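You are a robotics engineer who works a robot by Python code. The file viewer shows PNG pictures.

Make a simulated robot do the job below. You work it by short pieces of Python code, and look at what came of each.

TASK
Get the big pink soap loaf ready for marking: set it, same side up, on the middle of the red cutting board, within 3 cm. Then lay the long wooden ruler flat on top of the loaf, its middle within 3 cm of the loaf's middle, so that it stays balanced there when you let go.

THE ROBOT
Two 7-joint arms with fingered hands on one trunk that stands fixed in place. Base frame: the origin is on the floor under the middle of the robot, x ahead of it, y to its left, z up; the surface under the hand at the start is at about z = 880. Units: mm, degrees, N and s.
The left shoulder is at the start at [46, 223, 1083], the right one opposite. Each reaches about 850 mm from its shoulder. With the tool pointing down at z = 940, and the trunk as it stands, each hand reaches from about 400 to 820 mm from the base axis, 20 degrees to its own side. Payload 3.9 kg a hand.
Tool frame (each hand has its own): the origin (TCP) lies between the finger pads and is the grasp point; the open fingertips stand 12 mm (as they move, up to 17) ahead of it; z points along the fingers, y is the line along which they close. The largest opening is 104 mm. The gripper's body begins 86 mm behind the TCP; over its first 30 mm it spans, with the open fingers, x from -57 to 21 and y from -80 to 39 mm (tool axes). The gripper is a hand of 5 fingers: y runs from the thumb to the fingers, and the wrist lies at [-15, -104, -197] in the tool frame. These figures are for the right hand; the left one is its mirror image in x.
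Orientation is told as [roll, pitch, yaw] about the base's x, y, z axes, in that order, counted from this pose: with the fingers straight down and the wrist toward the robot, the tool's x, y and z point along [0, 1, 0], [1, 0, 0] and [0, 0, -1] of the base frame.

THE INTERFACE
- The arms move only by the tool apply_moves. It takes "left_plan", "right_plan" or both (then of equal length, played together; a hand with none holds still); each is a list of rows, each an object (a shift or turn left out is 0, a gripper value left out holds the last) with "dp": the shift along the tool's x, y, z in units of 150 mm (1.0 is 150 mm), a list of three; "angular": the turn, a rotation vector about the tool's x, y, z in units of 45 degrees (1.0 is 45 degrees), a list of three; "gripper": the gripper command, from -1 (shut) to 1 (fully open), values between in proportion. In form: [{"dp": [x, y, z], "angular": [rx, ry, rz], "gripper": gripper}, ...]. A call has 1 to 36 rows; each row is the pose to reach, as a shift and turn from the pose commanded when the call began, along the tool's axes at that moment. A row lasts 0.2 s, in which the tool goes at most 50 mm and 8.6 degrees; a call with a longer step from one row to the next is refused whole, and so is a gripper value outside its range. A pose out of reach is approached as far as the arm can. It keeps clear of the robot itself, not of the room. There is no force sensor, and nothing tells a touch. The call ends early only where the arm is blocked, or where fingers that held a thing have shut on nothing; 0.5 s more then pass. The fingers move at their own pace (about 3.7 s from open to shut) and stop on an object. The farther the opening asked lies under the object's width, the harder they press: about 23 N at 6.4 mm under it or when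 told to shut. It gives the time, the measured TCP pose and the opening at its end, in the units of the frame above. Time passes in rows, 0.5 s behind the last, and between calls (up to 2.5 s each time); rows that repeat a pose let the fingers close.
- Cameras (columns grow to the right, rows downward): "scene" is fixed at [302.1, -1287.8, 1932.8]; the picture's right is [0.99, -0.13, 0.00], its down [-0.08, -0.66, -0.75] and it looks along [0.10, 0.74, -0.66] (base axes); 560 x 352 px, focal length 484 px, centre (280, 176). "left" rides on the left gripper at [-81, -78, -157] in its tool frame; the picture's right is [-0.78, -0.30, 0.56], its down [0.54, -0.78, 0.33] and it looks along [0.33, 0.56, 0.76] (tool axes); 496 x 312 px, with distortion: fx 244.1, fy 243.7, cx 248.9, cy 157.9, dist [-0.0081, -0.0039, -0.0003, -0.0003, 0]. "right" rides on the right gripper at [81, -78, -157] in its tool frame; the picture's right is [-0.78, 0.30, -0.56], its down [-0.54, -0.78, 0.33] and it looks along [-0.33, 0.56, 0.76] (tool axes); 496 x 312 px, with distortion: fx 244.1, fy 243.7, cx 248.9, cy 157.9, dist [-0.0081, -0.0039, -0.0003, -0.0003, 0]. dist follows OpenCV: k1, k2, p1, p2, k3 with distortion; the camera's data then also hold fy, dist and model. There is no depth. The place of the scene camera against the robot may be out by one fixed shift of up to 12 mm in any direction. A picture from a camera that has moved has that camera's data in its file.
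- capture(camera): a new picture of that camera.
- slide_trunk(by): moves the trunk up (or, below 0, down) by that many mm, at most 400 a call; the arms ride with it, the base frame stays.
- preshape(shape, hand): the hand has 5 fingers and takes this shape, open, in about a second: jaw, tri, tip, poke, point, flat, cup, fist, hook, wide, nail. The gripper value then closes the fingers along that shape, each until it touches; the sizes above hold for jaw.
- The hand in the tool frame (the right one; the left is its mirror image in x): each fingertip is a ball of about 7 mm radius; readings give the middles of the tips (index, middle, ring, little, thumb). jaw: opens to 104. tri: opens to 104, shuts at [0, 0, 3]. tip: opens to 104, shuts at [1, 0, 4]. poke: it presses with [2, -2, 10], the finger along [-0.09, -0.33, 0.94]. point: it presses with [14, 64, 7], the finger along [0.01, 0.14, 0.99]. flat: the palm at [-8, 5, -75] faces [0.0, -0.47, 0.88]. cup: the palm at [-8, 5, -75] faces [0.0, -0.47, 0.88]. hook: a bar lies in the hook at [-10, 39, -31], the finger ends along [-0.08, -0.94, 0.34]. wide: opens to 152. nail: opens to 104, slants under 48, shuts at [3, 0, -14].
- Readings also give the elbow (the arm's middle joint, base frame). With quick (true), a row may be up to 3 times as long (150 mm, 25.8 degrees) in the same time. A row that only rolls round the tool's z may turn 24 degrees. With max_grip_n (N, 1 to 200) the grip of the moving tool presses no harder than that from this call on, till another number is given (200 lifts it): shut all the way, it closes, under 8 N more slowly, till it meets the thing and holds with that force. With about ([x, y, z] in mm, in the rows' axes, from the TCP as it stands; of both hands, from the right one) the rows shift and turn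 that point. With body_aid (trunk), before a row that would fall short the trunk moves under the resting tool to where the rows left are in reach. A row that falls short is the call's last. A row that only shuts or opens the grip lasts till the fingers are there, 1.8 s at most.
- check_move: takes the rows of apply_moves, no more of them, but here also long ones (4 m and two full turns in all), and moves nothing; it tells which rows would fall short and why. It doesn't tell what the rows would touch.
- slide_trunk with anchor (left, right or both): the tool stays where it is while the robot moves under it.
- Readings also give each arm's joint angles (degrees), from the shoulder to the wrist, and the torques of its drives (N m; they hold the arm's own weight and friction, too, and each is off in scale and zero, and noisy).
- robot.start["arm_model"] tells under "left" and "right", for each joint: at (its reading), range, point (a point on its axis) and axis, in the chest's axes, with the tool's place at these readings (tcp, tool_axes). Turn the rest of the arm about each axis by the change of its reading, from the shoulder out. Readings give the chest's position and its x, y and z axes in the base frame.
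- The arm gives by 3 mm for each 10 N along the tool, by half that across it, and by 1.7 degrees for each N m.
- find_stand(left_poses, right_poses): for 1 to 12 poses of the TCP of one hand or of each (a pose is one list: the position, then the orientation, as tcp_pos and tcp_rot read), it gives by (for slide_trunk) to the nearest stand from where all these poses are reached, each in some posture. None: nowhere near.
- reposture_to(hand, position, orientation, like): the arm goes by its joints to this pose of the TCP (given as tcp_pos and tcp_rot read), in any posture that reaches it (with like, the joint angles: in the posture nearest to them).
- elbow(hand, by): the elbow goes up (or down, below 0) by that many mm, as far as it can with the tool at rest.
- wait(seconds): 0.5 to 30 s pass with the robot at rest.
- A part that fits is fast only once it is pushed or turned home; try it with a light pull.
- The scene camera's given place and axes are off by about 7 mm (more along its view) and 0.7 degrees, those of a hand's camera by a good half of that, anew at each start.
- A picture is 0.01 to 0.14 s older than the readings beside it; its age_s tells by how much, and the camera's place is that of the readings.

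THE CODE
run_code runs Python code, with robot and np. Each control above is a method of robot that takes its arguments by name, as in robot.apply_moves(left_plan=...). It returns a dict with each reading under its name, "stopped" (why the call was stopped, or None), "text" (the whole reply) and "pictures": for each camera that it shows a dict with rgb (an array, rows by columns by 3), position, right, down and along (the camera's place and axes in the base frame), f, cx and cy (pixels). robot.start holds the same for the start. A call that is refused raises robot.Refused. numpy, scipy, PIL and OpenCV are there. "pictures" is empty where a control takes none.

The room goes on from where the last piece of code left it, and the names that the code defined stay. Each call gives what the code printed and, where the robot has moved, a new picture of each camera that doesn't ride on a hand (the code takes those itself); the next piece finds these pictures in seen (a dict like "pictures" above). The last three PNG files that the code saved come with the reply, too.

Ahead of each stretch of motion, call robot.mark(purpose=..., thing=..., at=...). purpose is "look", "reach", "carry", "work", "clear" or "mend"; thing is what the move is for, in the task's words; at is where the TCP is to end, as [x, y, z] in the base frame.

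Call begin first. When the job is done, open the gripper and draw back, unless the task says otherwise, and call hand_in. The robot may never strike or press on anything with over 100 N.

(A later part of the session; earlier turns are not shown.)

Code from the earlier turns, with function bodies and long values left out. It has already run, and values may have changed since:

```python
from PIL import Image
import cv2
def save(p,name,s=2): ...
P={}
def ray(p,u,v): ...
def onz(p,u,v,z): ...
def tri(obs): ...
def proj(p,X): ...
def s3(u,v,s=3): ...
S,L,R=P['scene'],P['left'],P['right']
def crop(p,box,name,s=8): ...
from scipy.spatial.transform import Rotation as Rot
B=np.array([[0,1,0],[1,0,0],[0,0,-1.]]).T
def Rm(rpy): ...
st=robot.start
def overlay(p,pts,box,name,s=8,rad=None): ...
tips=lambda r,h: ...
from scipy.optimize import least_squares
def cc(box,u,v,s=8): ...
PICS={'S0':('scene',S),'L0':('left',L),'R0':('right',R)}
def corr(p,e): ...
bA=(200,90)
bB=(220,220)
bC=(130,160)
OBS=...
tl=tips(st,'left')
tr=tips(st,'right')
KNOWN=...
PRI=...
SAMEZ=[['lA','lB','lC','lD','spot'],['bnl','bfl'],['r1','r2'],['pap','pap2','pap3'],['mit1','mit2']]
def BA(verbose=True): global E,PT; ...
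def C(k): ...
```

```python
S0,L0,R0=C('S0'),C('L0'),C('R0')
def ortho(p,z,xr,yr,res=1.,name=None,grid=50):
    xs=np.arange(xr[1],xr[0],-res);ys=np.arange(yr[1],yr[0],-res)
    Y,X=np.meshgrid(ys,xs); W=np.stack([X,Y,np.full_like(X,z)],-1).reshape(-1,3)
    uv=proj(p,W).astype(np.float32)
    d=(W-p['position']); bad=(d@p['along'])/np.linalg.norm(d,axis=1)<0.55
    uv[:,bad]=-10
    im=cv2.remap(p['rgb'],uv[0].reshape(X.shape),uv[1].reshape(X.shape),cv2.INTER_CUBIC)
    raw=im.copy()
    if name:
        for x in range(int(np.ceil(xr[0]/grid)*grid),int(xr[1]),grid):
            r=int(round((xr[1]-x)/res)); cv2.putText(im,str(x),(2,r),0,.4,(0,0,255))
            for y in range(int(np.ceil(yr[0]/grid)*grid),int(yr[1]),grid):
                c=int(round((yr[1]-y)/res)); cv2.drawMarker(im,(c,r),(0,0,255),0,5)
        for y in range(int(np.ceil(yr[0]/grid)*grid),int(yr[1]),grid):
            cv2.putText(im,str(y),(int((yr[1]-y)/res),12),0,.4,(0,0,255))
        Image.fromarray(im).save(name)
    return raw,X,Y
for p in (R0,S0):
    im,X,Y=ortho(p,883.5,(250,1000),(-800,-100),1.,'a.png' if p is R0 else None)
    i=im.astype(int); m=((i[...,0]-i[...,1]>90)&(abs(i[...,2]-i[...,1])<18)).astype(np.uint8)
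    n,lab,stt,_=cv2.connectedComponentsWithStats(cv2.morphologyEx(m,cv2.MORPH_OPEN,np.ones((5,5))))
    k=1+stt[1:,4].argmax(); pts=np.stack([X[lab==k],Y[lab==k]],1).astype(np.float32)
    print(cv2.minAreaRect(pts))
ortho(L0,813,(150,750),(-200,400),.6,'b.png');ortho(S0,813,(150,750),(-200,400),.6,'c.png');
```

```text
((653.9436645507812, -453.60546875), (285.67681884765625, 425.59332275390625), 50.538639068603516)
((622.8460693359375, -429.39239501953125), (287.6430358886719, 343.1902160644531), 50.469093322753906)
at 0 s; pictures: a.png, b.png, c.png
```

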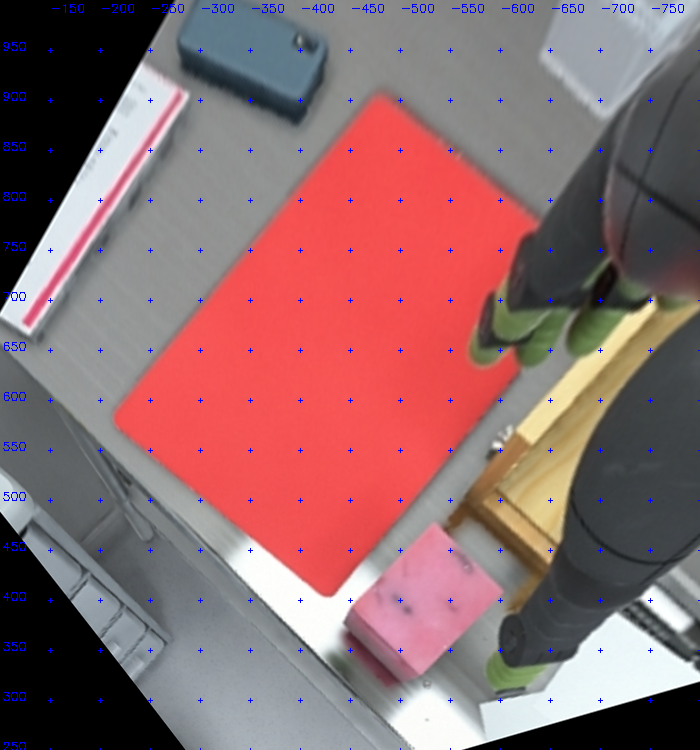

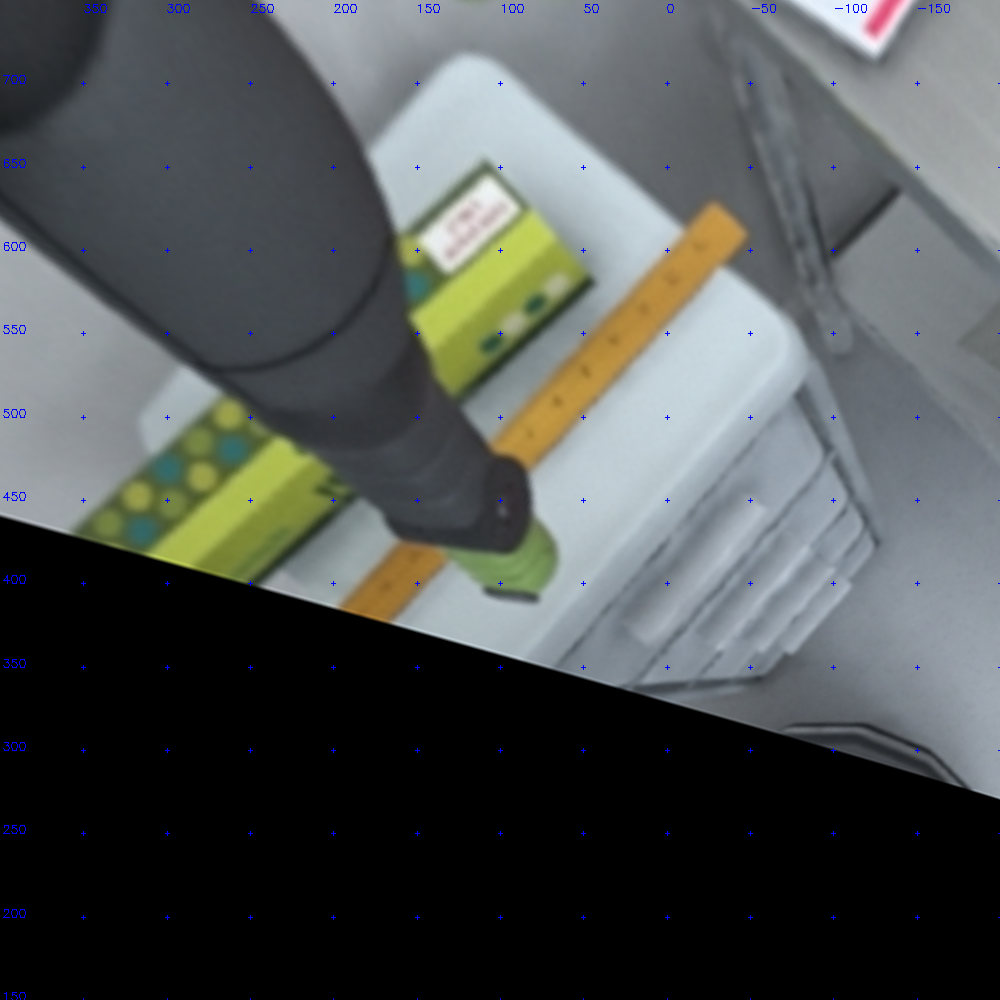

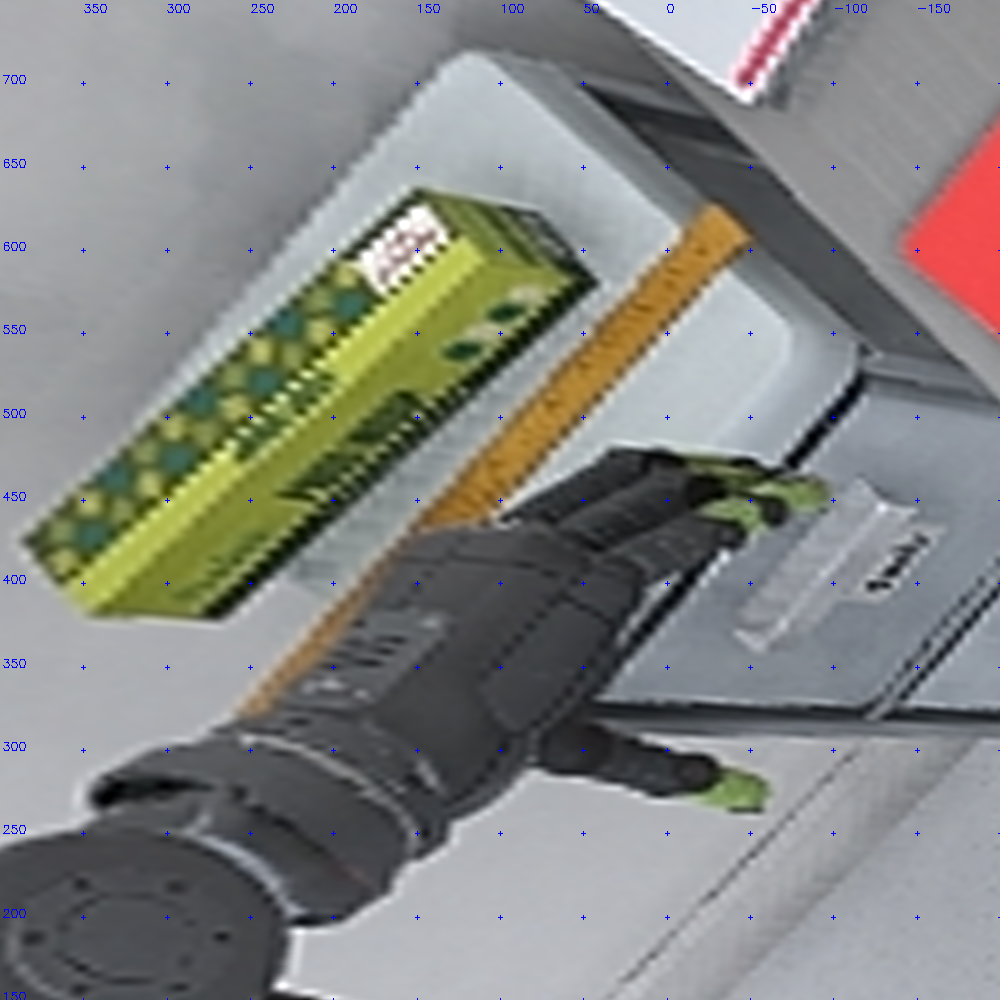

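```python
print('wall',onz(S0,*s3(237,370),0),onz(S0,*s3(690,632),0),onz(S0,*s3(0,495),0))
def toolview(p,pos,rot,x,name,yr=(-130,110),zr=(-160,40),res=.25):
    M=Rm(rot);ys=np.arange(*yr,res);zs=np.arange(*zr,res);Y,Z=np.meshgrid(ys,zs)
    W=np.array(pos)+np.stack([np.full_like(Y,x),Y,Z],-1).reshape(-1,3)@M.T
    uv=proj(p,W).astype(np.float32)
    im=cv2.remap(p['rgb'],uv[0].reshape(Y.shape),uv[1].reshape(Y.shape),cv2.INTER_CUBIC)
    im=(255*(im/255.)**.7).astype(np.uint8)
    for y in range(yr[0],yr[1],10):
        if y%20==0: cv2.putText(im,str(y),(int((y-yr[0])/res)-8,12),0,.4,(0,0,255))
        for z in range(zr[0],zr[1],10):
            cv2.drawMarker(im,(int((y-yr[0])/res),int((z-zr[0])/res)),(255,0,0),0,3)
    for z in range(zr[0],zr[1],20): cv2.putText(im,str(z),(2,int((z-zr[0])/res)+4),0,.4,(0,0,255))
    Image.fromarray(im).save(name)
toolview(S0,st['left_tcp_pos'],st['left_tcp_rot'],-5,'a.png')
toolview(S0,st['right_tcp_pos'],st['right_tcp_rot'],0,'b.png')
toolview(R0,st['right_tcp_pos'],st['right_tcp_rot'],5,'c.png')
for yaw in (20,30,35,40,45,50):
    print(yaw,robot.find_stand(right_poses=[[385,-510,920,0,0,45],[654,-454,925,0,0,yaw],[654,-454,1000,0,0,yaw],[450,120,815,0,0,47]])['text'])
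```

```text
wall [-661.69833185 1568.48154579    0.        ] [301.11873042 606.88024058   0.        ] [-1.06524497e+03  1.18220006e+03  2.27373675e-13]
20 by: -100.0
30 by: None
35 by: None
40 by: None
45 by: None
50 by: None
at 0 s; pictures: scene, a.png, b.png, c.png
```

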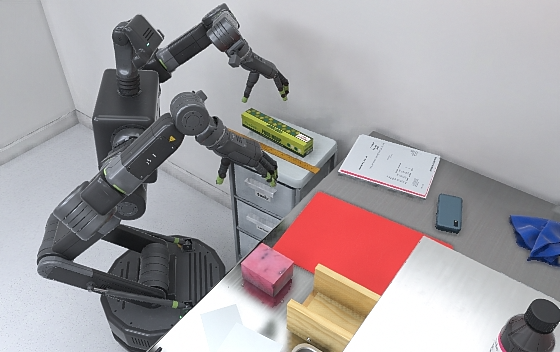

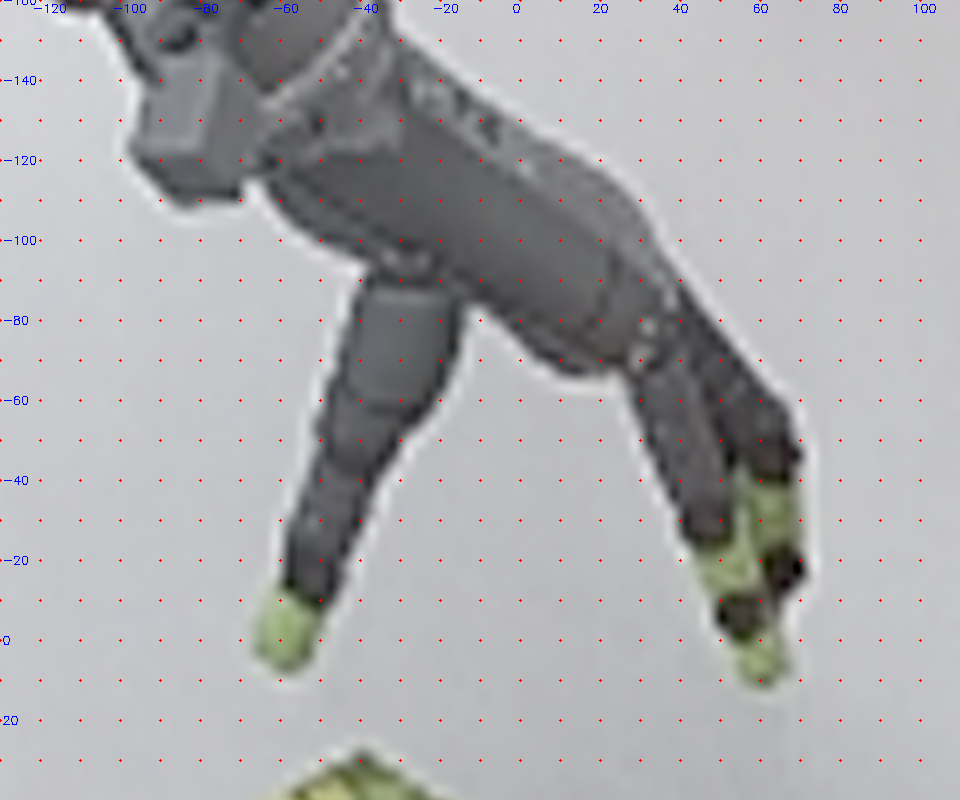

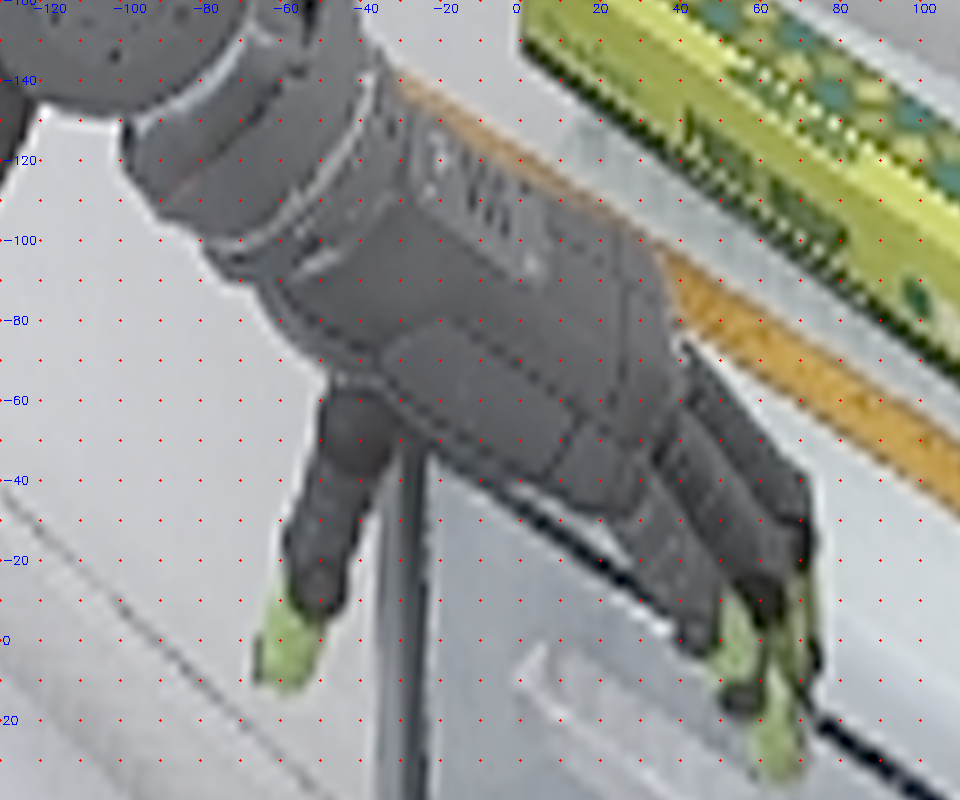

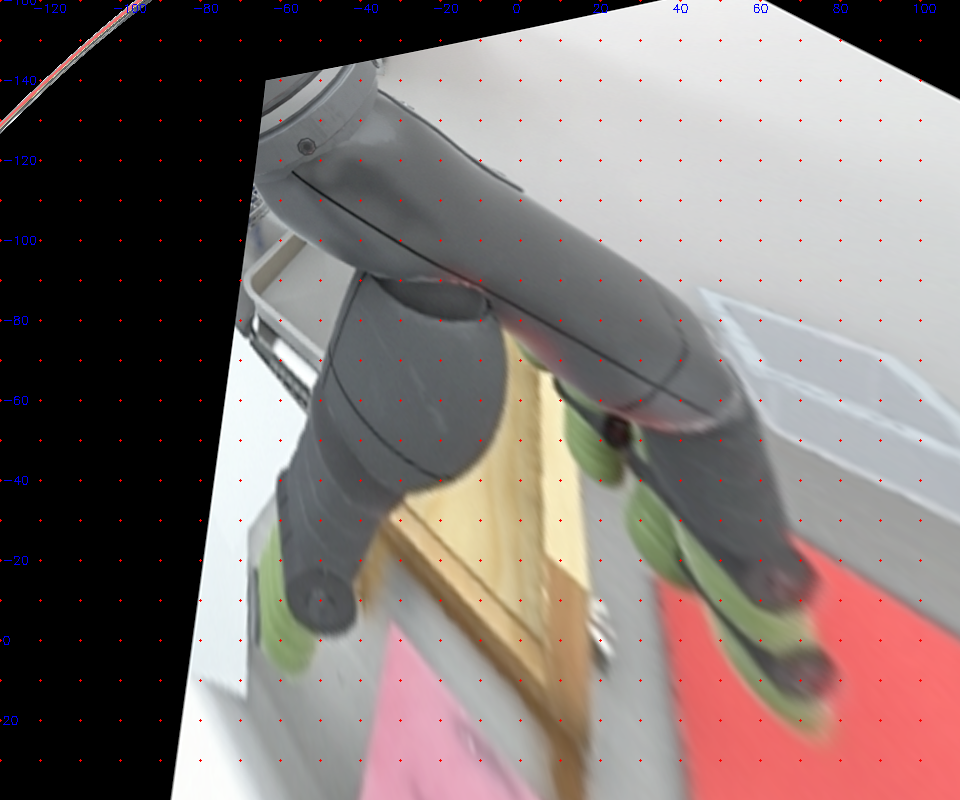

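```python
def fs(*poses,h='right'):
    return robot.find_stand(**{h+'_poses':[list(map(float,p)) for p in poses]})['text'].replace('by: ','')
for n,p in dict(loaf=[385,-510,920],loafup=[385,-510,1020],dest=[654,-454,925],destup=[654,-454,990],ruler=[450,120,815],rulerup=[450,120,980]).items():
    print(n,{y:fs(p+[0,0,y]) for y in (-135,-90,-45,-20,0,10,20,30,40,47,55)})
for n,p in dict(ruler=[450,120,815],dest=[654,-454,945]).items():
    print('L',n,{y:fs(p+[0,0,y],h='left') for y in (-133,-90,-45,47)})
```

```text
loaf {-135: '0.0', -90: '0.0', -45: '0.0', -20: '0.0', 0: '0.0', 10: '0.0', 20: '0.0', 30: '0.0', 40: '0.0', 47: '0.0', 55: '0.0'}
loafup {-135: '0.0', -90: '0.0', -45: '0.0', -20: '0.0', 0: '0.0', 10: '0.0', 20: '0.0', 30: '0.0', 40: '0.0', 47: '0.0', 55: '0.0'}
dest {-135: 'None', -90: '-100.0', -45: '-100.0', -20: '-100.0', 0: '-100.0', 10: '-100.0', 20: '-100.0', 30: '-100.0', 40: 'None', 47: 'None', 55: 'None'}
destup {-135: 'None', -90: 'None', -45: '-100.0', -20: '-100.0', 0: '-100.0', 10: '-100.0', 20: '-100.0', 30: 'None', 40: 'None', 47: 'None', 55: 'None'}
ruler {-135: 'None', -90: 'None', -45: '0.0', -20: '0.0', 0: '0.0', 10: '0.0', 20: '0.0', 30: '0.0', 40: '0.0', 47: '0.0', 55: '0.0'}
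rulerup {-135: 'None', -90: 'None', -45: '0.0', -20: '100.0', 0: '0.0', 10: '0.0', 20: '0.0', 30: '0.0', 40: '0.0', 47: '0.0', 55: '0.0'}
L ruler {-133: '0.0', -90: '0.0', -45: '0.0', 47: '0.0'}
L dest {-133: 'None', -90: 'None', -45: 'None', 47: 'None'}
at 0 s; pictures: scene
```

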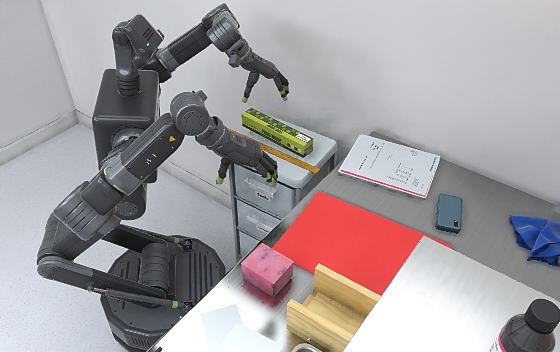

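```python
AM=st['arm_model']
def fk(h,q,chest):
    m=AM[h];T=np.eye(4);pts=[]
    for i in range(7):
        a=np.array(m['axis'][i]);a/=np.linalg.norm(a);p=np.array(m['point'][i])
        pts.append(T[:3,:3]@p+T[:3,3])
        Rr=Rot.from_rotvec(a*np.radians(q[i]-m['at'][i])).as_matrix()
        Ti=np.eye(4);Ti[:3,:3]=Rr;Ti[:3,3]=p-Rr@p;T=T@Ti
    cp,ca=np.array(chest[0]),np.array(chest[1]).T
    pos=cp+ca@(T[:3,:3]@np.array(m['tcp'])+T[:3,3]);M=ca@T[:3,:3]@np.array(m['tool_axes']).T
    return pos,M,[cp+ca@p for p in pts]
ch=lambda r:(r['chest position'],r['chest axes'])
def ik(h,pos,M,q0,chest,w=0.01):
    rg=np.array(AM[h]['range'])
    def f(q):
        p,Mm,_=fk(h,q,chest)
        return np.concatenate([p-pos,300*Rot.from_matrix(Mm@M.T).as_rotvec(),w*(q-q0)])
    s=least_squares(f,np.clip(q0,rg[:,0]+.1,rg[:,1]-.1),bounds=(rg[:,0],rg[:,1]))
    return s.x,np.linalg.norm(s.fun[:6])
q0=np.array(st['right_joint angles'])
print(np.round(fk('right',q0,ch(st))[2]))
for n,p,y in [('loaf',[385,-510,920],45),('dest',[654,-454,925],0),('dest',[654,-454,925],20),('dest',[654,-454,925],30),('dest',[654,-454,925],45),('ruler',[450,120,815],47)]:
    q0,e=ik('right',np.array(p),Rm([0,0,y]),q0,ch(st));pts=fk('right',q0,ch(st))[2]
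    print(n,y,q0.round(),round(e,1),pts[3].round(),pts[5].round(),np.linalg.norm(pts[5]-pts[1]).round())
def rel(p0,M0,p,M,g=None):
    r={'dp':(M0.T@(np.array(p)-p0)/150).tolist(),'angular':(np.degrees(Rot.from_matrix(M0.T@M).as_rotvec())/45).tolist()}
    if g is not None: r['gripper']=float(g)
    return r
p0=np.array(st['right_tcp_pos']);M0=Rm(st['right_tcp_rot'])
for y in (0,20,30,45):
    print(y,robot.check_move(right_plan=[rel(p0,M0,[385,-510,1000],Rm([0,0,45])),rel(p0,M0,[385,-510,920],Rm([0,0,45])),rel(p0,M0,[450,-440,970],Rm([0,0,45])),rel(p0,M0,[654,-454,925],Rm([0,0,y]))])['text'])
```

```text
[[  47. -153. 1083.]
 [  47. -223. 1084.]
 [  29. -314. 1115.]
 [   2. -525. 1203.]
 [  77. -519. 1267.]
 [ 237. -468. 1385.]
 [ 270. -468. 1341.]]
loaf 45 [ 42. 103. -41.  93. 132. -63. -60.] 0.0 [  24. -545. 1144.] [ 322. -595. 1117.] 463.0
dest 0 [ 84.  53. -57.  62.  69. -69.   5.] 0.0 [ 256. -473. 1046.] [ 550. -469. 1122.] 561.0
dest 20 [ 85.  49. -52.  51.  81. -72. -25.] 0.0 [ 270. -461. 1048.] [ 561. -504. 1122.] 587.0
dest 30 [ 87.  46. -51.  42.  85. -76. -40.] 0.0 [ 285. -448. 1054.] [ 571. -519. 1122.] 603.0
dest 45 [ 96.  36. -50.  15.  86. -84. -68.] 0.0 [ 322. -402. 1091.] [ 591. -539. 1122.] 630.0
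ruler 47 [ 56.   3. -58. 101.  33. -85.  24.] 0.0 [ 303. -224.  878.] [ 390.   33. 1012.] 434.0
0 every row is in reach
right fingertips at the last pose, as now bent (base frame): [[711.0, -446.0, 923.0], [712.0, -463.0, 922.0], [712.0, -480.0, 926.0], [710.0, -495.0, 945.0], [594.0, -452.0, 924.0]]
20 every row is in reach
right fingertips at the last pose, as now bent (base frame): [[705.0, -426.0, 923.0], [712.0, -442.0, 922.0], [718.0, -458.0, 926.0], [721.0, -473.0, 945.0], [597.0, -472.0, 924.0]]
30 every row is in reach
right fingertips at the last pose, as now bent (base frame): [[700.0, -418.0, 923.0], [709.0, -432.0, 922.0], [718.0, -447.0, 926.0], [723.0, -461.0, 945.0], [601.0, -482.0, 924.0]]
45 every row is in reach
right fingertips at the last pose, as now bent (base frame): [[689.0, -407.0, 923.0], [702.0, -418.0, 922.0], [714.0, -430.0, 926.0], [723.0, -442.0, 945.0], [611.0, -494.0, 924.0]]
at 0 s; pictures: scene
```

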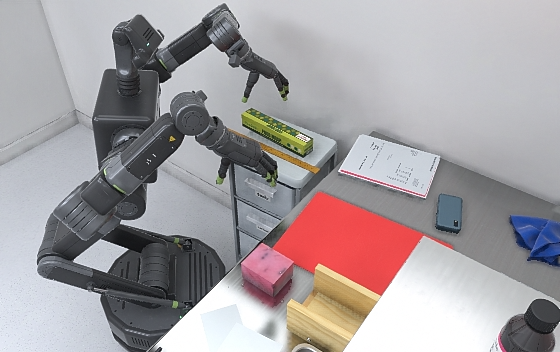

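```python
from scipy.interpolate import PchipInterpolator
CMD={'left':np.array([430,-79.9,1155.3,0,0,0.]),'right':np.array([342.3,-456.4,1186.6,0,0,0.])}
def path(h,wps,n=None,v=40,w=7,ramp=.25):
    W=np.array([CMD[h]]+[np.array(x,float) for x in wps])
    d=np.maximum(np.linalg.norm(np.diff(W[:,:3],axis=0),axis=1)/v,np.linalg.norm(np.diff(W[:,3:],axis=0),axis=1)/w)+1e-6
    s=np.concatenate([[0],np.cumsum(d)]);f=PchipInterpolator(s,W)
    if n is None: n=max(2,int(np.ceil(s[-1]/(1-ramp))))
    tt=np.linspace(0,1,1001);vel=np.clip(np.minimum(tt,1-tt)/ramp,0,1);u=np.cumsum(vel);u/=u[-1]
    ss=np.linspace(0,s[-1],1001);F=f(ss)
    dl=np.maximum(np.linalg.norm(np.diff(F[:,:3],axis=0),axis=1)/v,np.linalg.norm(np.diff(F[:,3:],axis=0),axis=1)/w)+1e-12
    al=np.concatenate([[0],np.cumsum(dl)]);al/=al[-1]
    return f(np.interp(np.interp(np.arange(1,n+1)/n,tt,u),al,ss))
def rows(h,Q,g=None):
    p0=CMD[h][:3];M0=Rm(CMD[h][3:])
    G=g if isinstance(g,(list,np.ndarray)) else [g]*len(Q)
    return [rel(p0,M0,q[:3],Rm(q[3:]),gg) for q,gg in zip(Q,G)]
def show(r,hs=('right',)):
    print('t',r['t'],'stopped',r['stopped'],'chest',r['chest position'])
    for h in hs:
        for k in ('tcp_pos','tcp_rot','opening','shape','fingertips','joint angles','joint torques','elbow'): print(' ',h,k,r[h+'_'+k])
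def go(plans,**kw):
    global last
    r=robot.apply_moves(**{h+'_plan':rows(h,Q,g) for h,(Q,g) in plans.items()},**kw)
    for h,(Q,g) in plans.items(): CMD[h]=np.array(Q[-1])
    last=r;show(r,plans.keys())
    if r['stopped']: print(r['text'])
    return r
def chk(plans): 
    t=robot.check_move(**{h+'_plan':rows(h,Q,g) for h,(Q,g) in plans.items()})['text'];print(t);return t.startswith('every row')
def snap(cam,key,name=None,s=3):
    p=robot.capture(camera=cam)['pictures'][cam];PICS[key]=(cam,p)
    if name: save(p,name,s)
    return p
LC=np.mean([PT[k] for k in ('lA','lB','lC','lD')],0);print(LC)
yl=45.3; gx=LC[:2]+4*Rm([0,0,yl])[:2,0]
QR=path('right',[[gx[0]-3,gx[1]+3,1040,0,0,yl-5],[*gx,990,0,0,yl]],n=12)
QL=path('left',[[350,280,1170,0,0,0]],n=12)
pl={'right':(QR,0.65),'left':(QL,None)}
if chk(pl):
    robot.mark(purpose='reach',thing='big pink soap loaf',at=[float(gx[0]),float(gx[1]),919])
    r=robot.preshape(shape='wide',hand='right');show(r)
    go(pl)
    snap('right','R1','right.png');snap('left','L1','left.png');snap('scene','S1','scene.png')
```

```text
[ 385.15469648 -509.49880435  937.38722319]
every row is in reach
left fingertips at the last pose, as now bent (base frame): [[406.0, 276.0, 1167.0], [407.0, 293.0, 1166.0], [408.0, 310.0, 1170.0], [405.0, 325.0, 1189.0], [289.0, 282.0, 1168.0]]
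right fingertips at the last pose, as now bent (base frame): [[417.0, -460.0, 987.0], [430.0, -471.0, 986.0], [442.0, -483.0, 990.0], [451.0, -495.0, 1010.0], [339.0, -547.0, 989.0]]
t 0.9 stopped None chest [7.8, -2.6, 1087.9]
  right tcp_pos [341.8, -456.5, 1186.3]
  right tcp_rot [0.0, 0.2, 0.0]
  right opening 147.9
  right shape wide
  right fingertips [[5.7, 81.7, -14.0], [-10.3, 81.4, -10.4], [-27.7, 79.4, -14.8], [-44.3, 74.9, -33.7], [-0.6, -82.6, -13.0]]
  right joint angles [37.1, 111.8, 11.4, 100.9, 112.0, -89.4, 14.3]
  right joint torques [4.65, 11.01, 6.34, -3.41, -0.08, 0.76, -0.01]
  right elbow [1.2, -523.0, 1205.8]
t 4.4 stopped None chest [6.1, -0.8, 1089.8]
  right tcp_pos [381.0, -503.3, 989.9]
  right tcp_rot [0.0, -0.2, 45.1]
  right opening 124.6
  right shape wide
  right fingertips [[5.7, 69.1, -3.8], [-11.2, 69.8, -2.4], [-28.0, 71.4, -7.0], [-43.0, 67.2, -26.3], [0.2, -70.0, -3.9]]
  right joint angles [17.7, 74.0, 27.8, 92.1, 100.7, -101.1, -39.4]
  right joint torques [7.95, 13.95, 6.89, 2.38, 0.49, 0.47, 0.01]
  right elbow [77.7, -542.1, 1009.0]
  left tcp_pos [349.0, 282.8, 1169.6]
  left tcp_rot [0.1, 0.0, 0.1]
  left opening 103.5
  left shape jaw
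  left fingertips [[-6.1, 58.1, 2.9], [11.0, 59.1, 3.4], [27.7, 60.2, -0.3], [43.1, 57.6, -19.2], [-0.4, -58.5, 1.8]]
  left joint angles [137.6, 67.6, -72.9, 119.5, 101.5, -107.0, 53.8]
  left joint torques [7.16, -4.97, 4.87, -3.98, -0.71, 0.28, -0.02]
  left elbow [149.5, 520.6, 1179.2]
at 4 s; pictures: scene, right.png, left.png, scene.png
```

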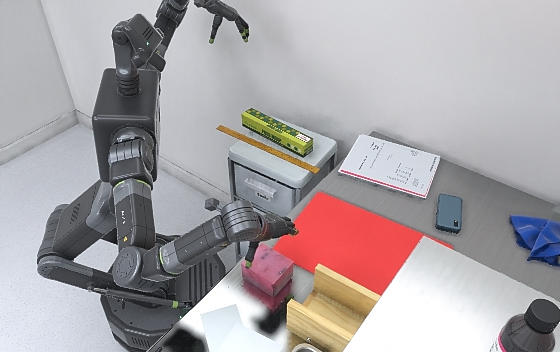

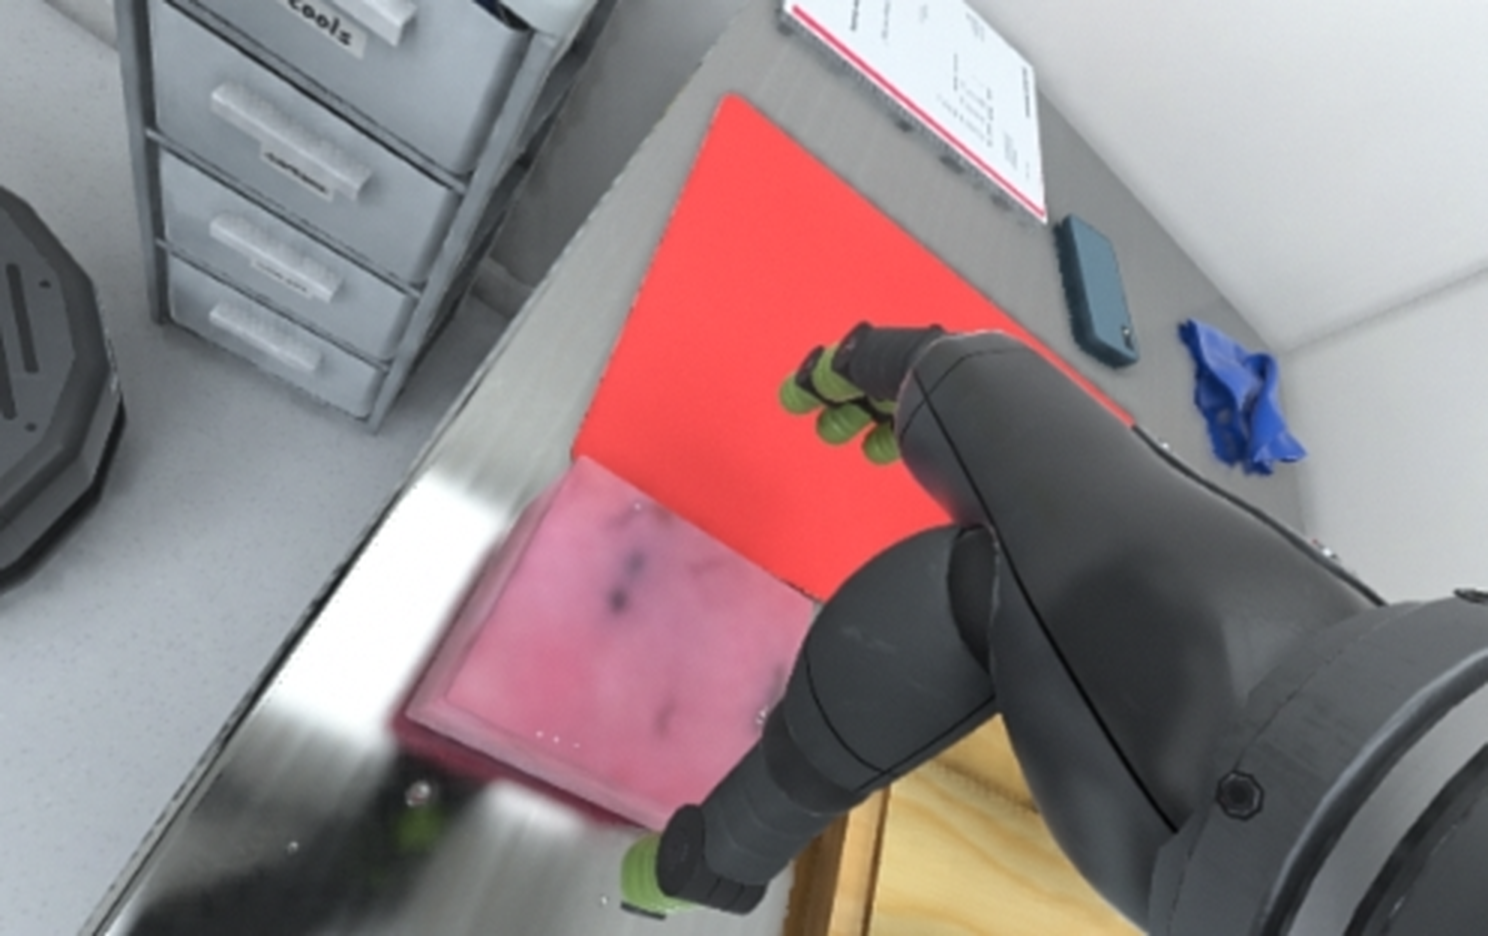

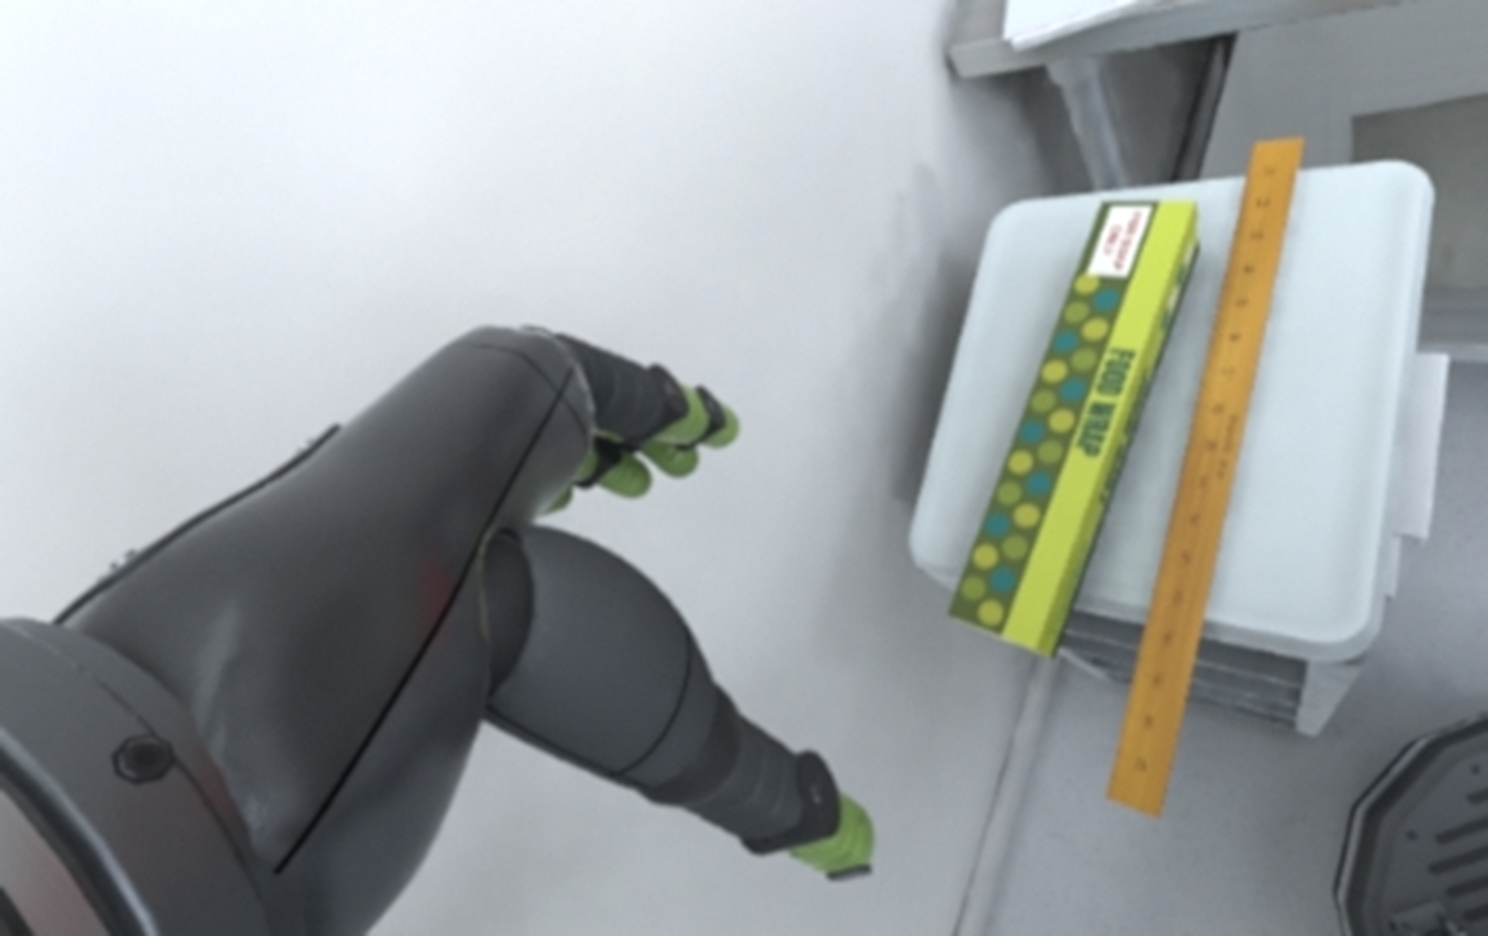

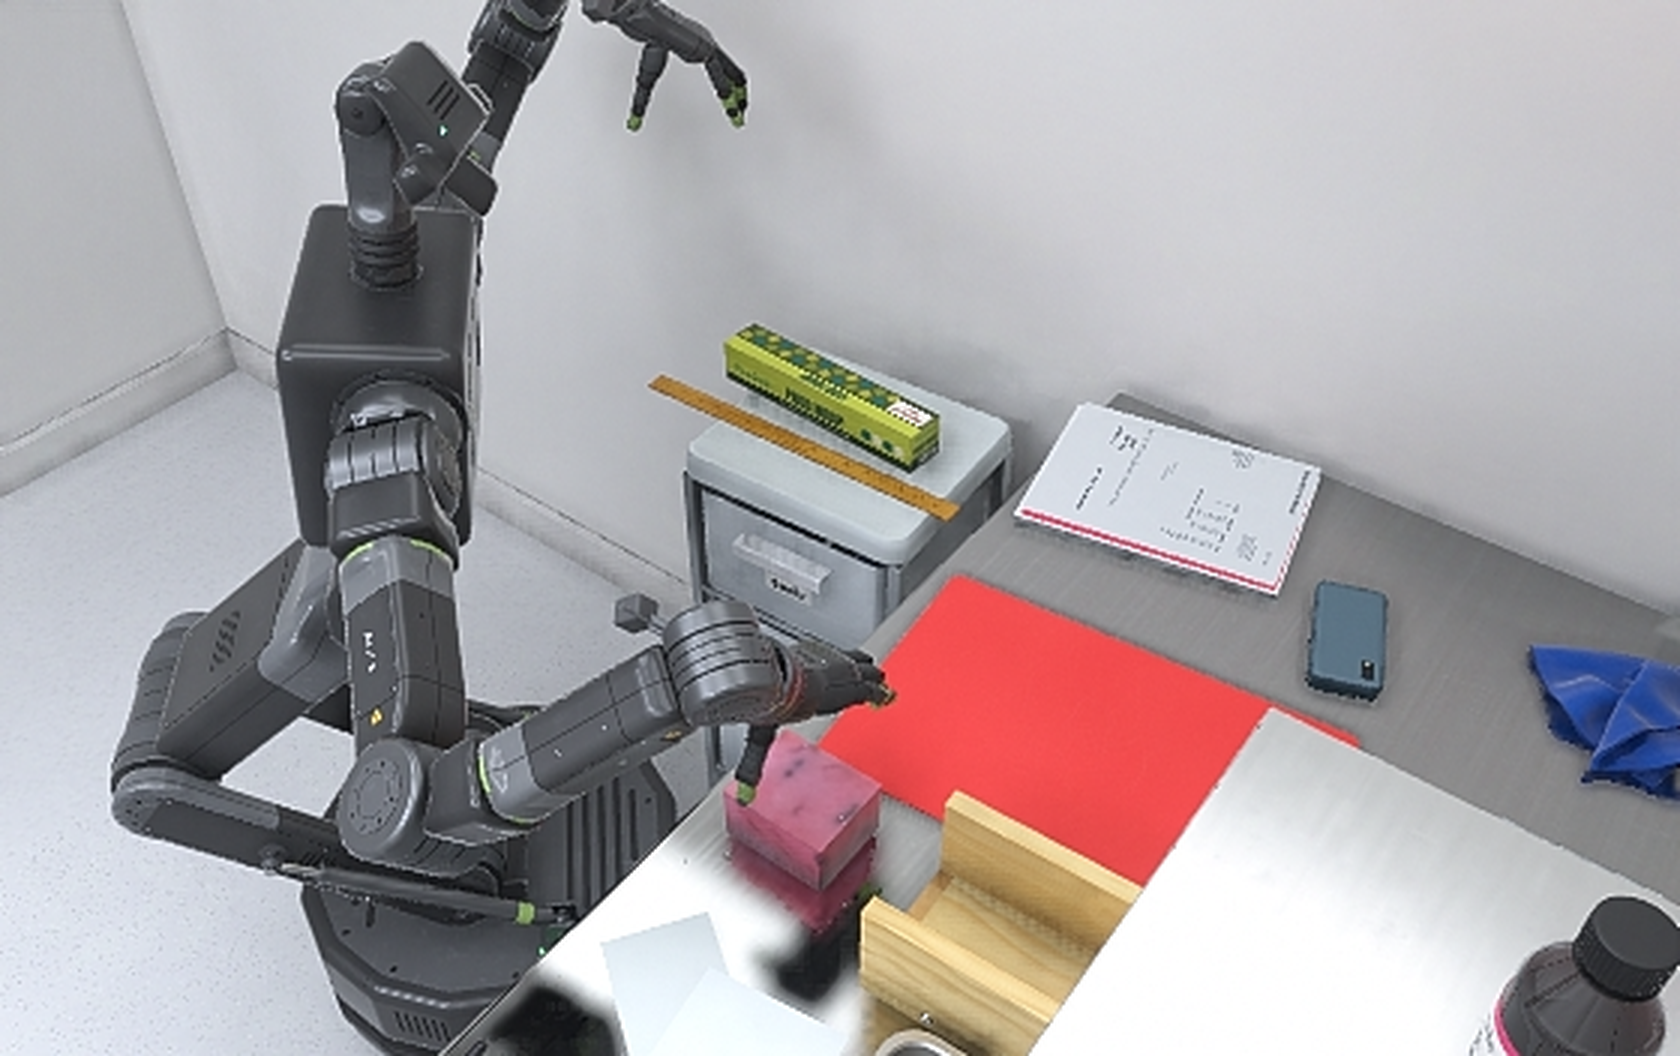

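```python
r=robot.capture(camera='right');print(r['text'])
print(CMD)
for k in ('R1','L1'): print(k,PICS[k][1]['position'])
print(r['pictures']['right']['position'])
def add(n,k,u,v): OBS.setdefault(n,[]).append((k,*s3(u,v)))
add('lA','R1',583,455);add('lB','R1',816,603);add('lD','R1',443,697);add('lDb','R1',404,714);add('spot','R1',620,601)
add('bnl','R1',728,88);add('pap','R1',783,8);add('pap2','R1',1047,223);add('pap3','R1',1034,65)
add('r1','L1',1255,142);add('r2','L1',1305,137);add('box1','L1',1101,202);add('box2','L1',1200,246);add('pap','L1',1014,48)
add('r3','L1',1107,798);add('r4','L1',1160,817);add('r3','S1',661,374);add('r4','S1',648,387)
add('box3','L1',947,614);add('box3','S1',754,323);add('box4','L1',1036,651);add('box4','S1',724,342);add('box5','L1',1196,201);add('box5','S1',912,440)
SAMEZ[2]+=['r3','r4'];SAMEZ.append(['box1','box3','box4','box5'])
BA()
crop(PICS['S1'][1],(205,100,335,185),'a.png',10);crop(PICS['L1'][1],(300,30,480,290),'b.png',5)
```

```text
taken
{'left': array([ 350.,  280., 1170.,    0.,    0.,    0.]), 'right': array([ 382.31149859, -506.68522554,  990.        ,    0.        ,
          0.        ,   45.3       ])}
R1 [ 268.  -501.3 1147.9]
L1 [ 270.4  200.8 1325.8]
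[ 268.  -501.3 1147.9]
{'scene': array([-1.49, -1.19,  3.93, -0.46,  0.81,  0.56]), 'left': array([-1.53,  0.28, -1.12, -0.39,  0.1 , -0.02]), 'right': array([ 0.4 ,  0.73, -4.02, -0.41, -0.29,  0.23])}
lA [ 377.2 -440.3  936.5] [1.  0.9 1.8] [0.4, 0.5, 0.5]
lB [ 451.  -514.   936.3] [1.2 0.9 1.8] [0.4, 0.2, 0.1]
lC [ 388.9 -575.5  936.2] [1.3 1.3 1.8] [0.4, 0.3]
lD [ 315.5 -500.2  936.4] [1.  0.8 1.8] [0.5, 0.8, 0.5]
lDb [ 316.6 -500.5  876.3] [1.  0.9 3.2] [0.5, 0.7, 0.5]
spot [ 373.5 -490.1  936.4] [1.  0.8 1.8] [0.2, 0.4, 0.3]
mit1 [ 501.7 -563.9  980.2] [1.6 1.4 2. ] [0.8, 0.6]
mit2 [ 490.7 -575.6  980.2] [1.6 1.4 2. ] [0.7, 0.6]
bnl [ 581.5 -207.3  879.8] [1.7 1.6 2.1] [0.9, 0.4, 0.9, 0.6]
bfl [ 913.8 -480.7  879.6] [2.8 2.2 2.2] [0.3, 0.4]
r1 [629.4 -27.5 812.4] [1.8 2.2 2.2] [0.2, 0.1, 0.4, 0.2]
r2 [609.2 -48.6 812.4] [1.8 2.1 2.2] [0.6, 0.3, 0.3, 0.1]
pap [ 668.8 -124.   878.1] [2.5 2.5 2.5] [1.3, 2.9, 1.3, 0.5, 121.5]
pap2 [ 906.2 -289.6  879.1] [2.9 2.  2.5] [0.7, 1.3, 0.2, 0.4]
pap3 [1032.4  -98.8  879.2] [4.  3.  2.5] [0.9, 2.0, 0.9]
box1 [623.   82.  864.2] [2.  2.1 2.2] [0.5, 0.5, 0.4]
box2 [581.4  43.3 811.8] [2.  2.2 2.6] [0.4, 0.4, 0.3]
r3 [293.5 285.2 812.4] [1.9 2.  2.2] [0.1, 0.5]
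r4 [274.8 263.6 812.4] [1.9 2.  2.2] [0.1, 0.4]
box3 [420.5 309.9 864.2] [1.9 2.1 2.2] [0.1, 0.3]
box4 [375.7 271.7 864.2] [1.8 1.9 2.2] [0.3, 0.8]
box5 [581.   41.9 864.1] [2.  2.1 2.2] [0.2, 0.4]
at 4 s; pictures: a.png, b.png
```

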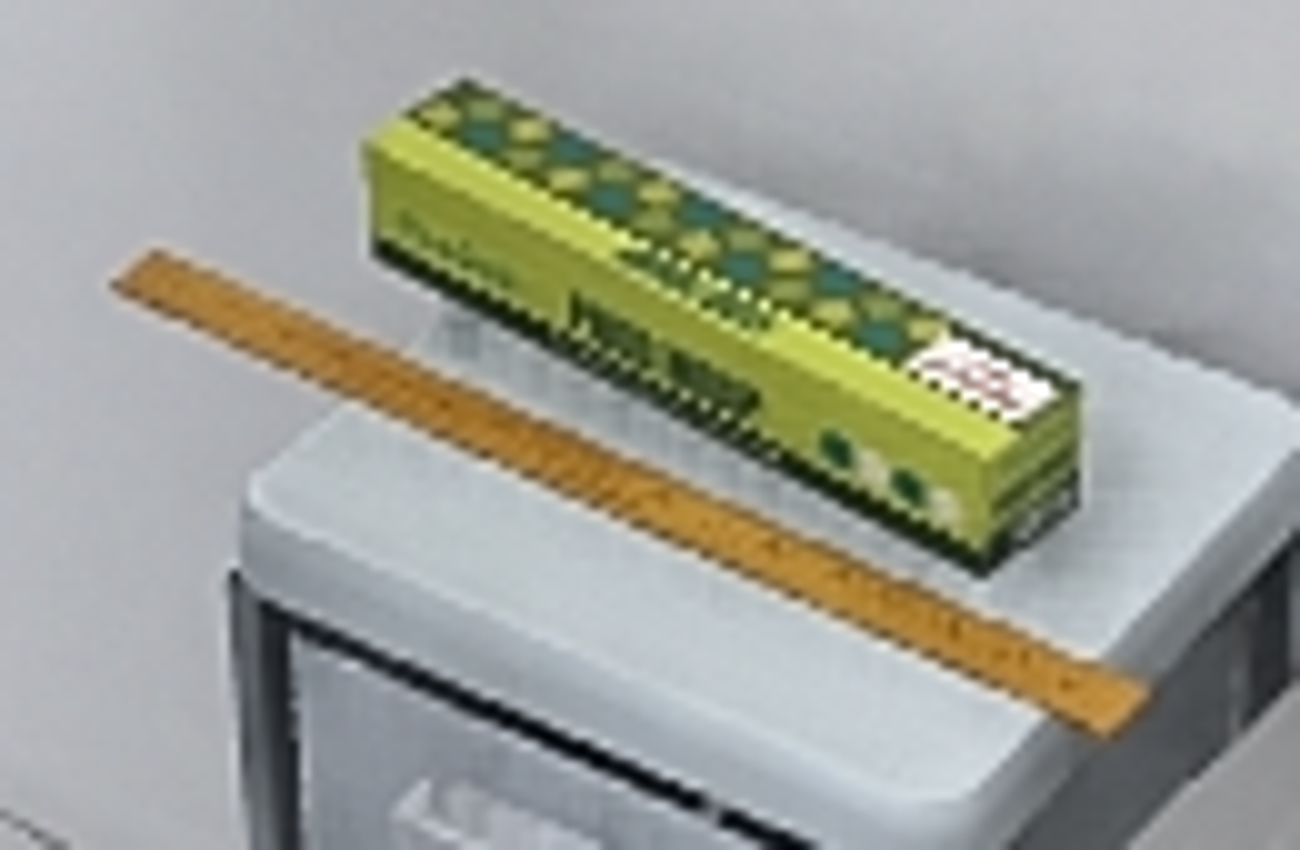

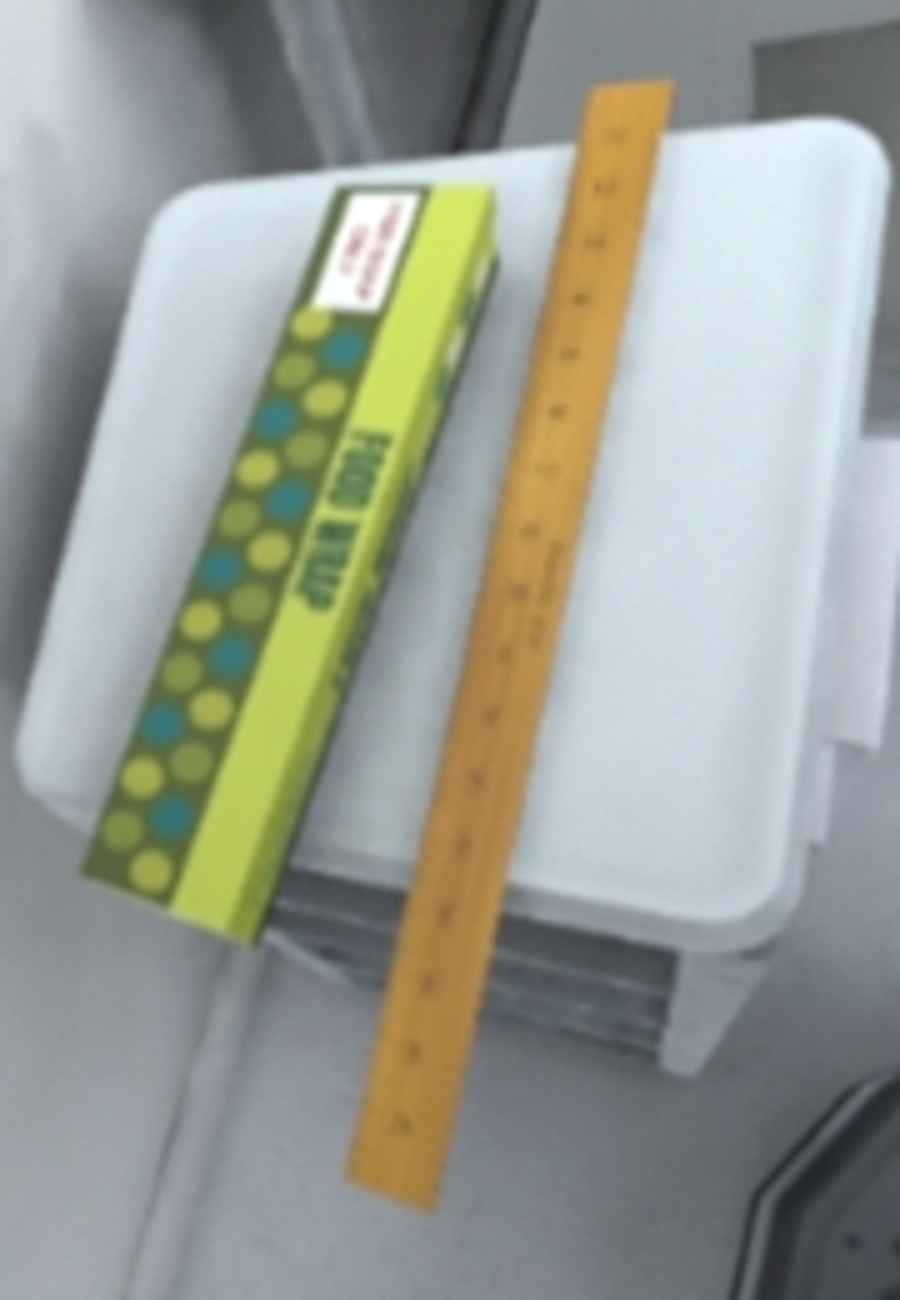

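```python
OBS['pap']=[o for o in OBS['pap'] if o[0]!='L1']
add('pap4','L1',1014,48);add('pap4','S1',1082,402)
SAMEZ[3]=['pap2','pap3']
BA()
LC=np.mean([PT[k] for k in ('lA','lB','lC','lD')],0);print(LC)
for a,b in (('lD','lA'),('lC','lB'),('lA','lB'),('lD','lC')):
    d=PT[b]-PT[a];print(np.linalg.norm(d),np.degrees(np.arctan2(d[1],d[0])))
def board(p,z,name=None):
    im,X,Y=ortho(p,z,(250,1000),(-800,-100),1.,name)
    i=im.astype(int); m=((i[...,0]-i[...,1]>90)&(abs(i[...,2]-i[...,1])<18)).astype(np.uint8)
    n,lab,stt,_=cv2.connectedComponentsWithStats(cv2.morphologyEx(m,cv2.MORPH_OPEN,np.ones((5,5))))
    k=1+stt[1:,4].argmax(); pts=np.stack([X[lab==k],Y[lab==k]],1).astype(np.float32)
    return cv2.minAreaRect(pts)
print(board(C('R0'),PT['bnl'][2]))
print('mitre',onz(C('S0'),*cc(bB,1288,607),981))
```

```text
{'scene': array([-2.69, -0.54, 13.  , -0.42,  0.82,  0.39]), 'left': array([-0.3 , -0.31, -0.68, -0.51, -0.05,  0.02]), 'right': array([ 0.64,  1.08, -5.41, -0.27, -0.16, -0.03])}
lA [ 376.5 -441.1  939.4] [1.  0.9 1.7] [0.3, 0.3, 0.3]
lB [ 450.3 -514.1  939.2] [1.2 0.8 1.7] [0.3, 0.1, 0.2]
lC [ 388.9 -575.6  939.2] [1.3 1.3 1.8] [0.2, 0.2]
lD [ 315.2 -500.9  939.4] [1.  0.8 1.8] [0.2, 0.8, 0.4]
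lDb [ 316.5 -501.3  880. ] [1.  0.8 3.1] [0.5, 0.8, 0.5]
spot [ 372.9 -490.6  939.3] [1.  0.8 1.7] [0.0, 0.2, 0.1]
mit1 [ 500.8 -563.5  983.8] [1.5 1.4 2. ] [0.6, 0.4]
mit2 [ 489.9 -575.2  983.8] [1.5 1.4 2. ] [0.5, 0.4]
bnl [ 580.1 -207.2  881.9] [1.7 1.6 2.1] [0.9, 0.1, 0.6, 0.7]
bfl [ 911.  -478.6  882. ] [2.8 2.2 2.2] [0.2, 0.3]
r1 [629.3 -26.4 811.1] [1.8 2.1 2.1] [0.5, 0.2, 0.2, 0.1]
r2 [609.2 -47.5 811.1] [1.8 2.1 2.1] [0.4, 0.5, 0.2, 0.2]
pap [ 661.  -129.6  885. ] [2.  1.9 2.3] [0.8, 0.0, 0.4, 0.4]
pap2 [ 899.2 -289.   885.9] [3.  2.  2.5] [0.4, 0.3, 0.1, 0.4]
pap3 [1023.7 -100.8  886.3] [3.9 2.9 2.6] [0.3, 0.9, 0.5]
box1 [622.4  82.9 863.9] [2.  2.1 2.1] [0.6, 0.5, 0.4]
box2 [581.   44.4 811.5] [2.  2.1 2.6] [0.4, 0.2, 0.3]
r3 [293.4 285.8 811.1] [1.9 2.  2.1] [0.1, 0.4]
r4 [274.8 264.2 811.1] [1.9 1.9 2.1] [0.1, 0.4]
box3 [420.1 310.3 863.9] [1.9 2.  2.2] [0.1, 0.1]
box4 [375.6 272.1 863.9] [1.8 1.9 2.2] [0.2, 0.5]
box5 [580.2  43.1 863.8] [2.  2.  2.2] [0.1, 0.4]
pap4 [785.6  56.8 882.1] [3.2 2.5 3.2] [0.7, 1.3]
[ 382.73394957 -507.9543683   939.29025312]
85.57658353541774 44.308492281402565
86.8793376935322 45.04141465979616
103.86759062632784 -44.66676641572848
104.96373614971691 -45.38476096127293
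((652.438232421875, -453.12884521484375), (286.90643310546875, 425.91094970703125), 50.3282356262207)
mitre [ 625.39089127 -672.36539531  981.        ]
at 4 s; pictures: none, as the robot has not moved
```

```python
robot.mark(purpose='reach',thing='big pink soap loaf',at=[379,-506,921])
Q=path('right',[[380.3,-509,921,0,0,45.1]],n=5)
Q=np.vstack([Q,Q[-1:]])
r=go({'right':(Q,[.65,.65,.62,.58,.55,-1])})
snap('right','R2','right.png',2);crop(snap('scene','S2'),(200,200,360,330),'a.png',7)
```

```text
t 7.9 stopped None chest [6.1, -0.4, 1089.8]
  right tcp_pos [378.9, -508.0, 922.6]
  right tcp_rot [-0.1, -0.2, 45.2]
  right opening 86.9
  right shape wide
  right fingertips [[6.2, 49.1, 3.8], [-10.7, 48.8, 3.8], [-26.8, 48.4, 0.6], [-42.6, 49.0, -14.9], [1.2, -48.9, 3.3]]
  right joint angles [10.5, 64.7, 32.9, 94.3, 93.0, -100.4, -44.4]
  right joint torques [6.9, 13.6, 6.36, 3.11, 0.27, 0.34, 0.02]
  right elbow [70.4, -525.7, 955.5]
at 8 s; pictures: scene, right.png, a.png
```

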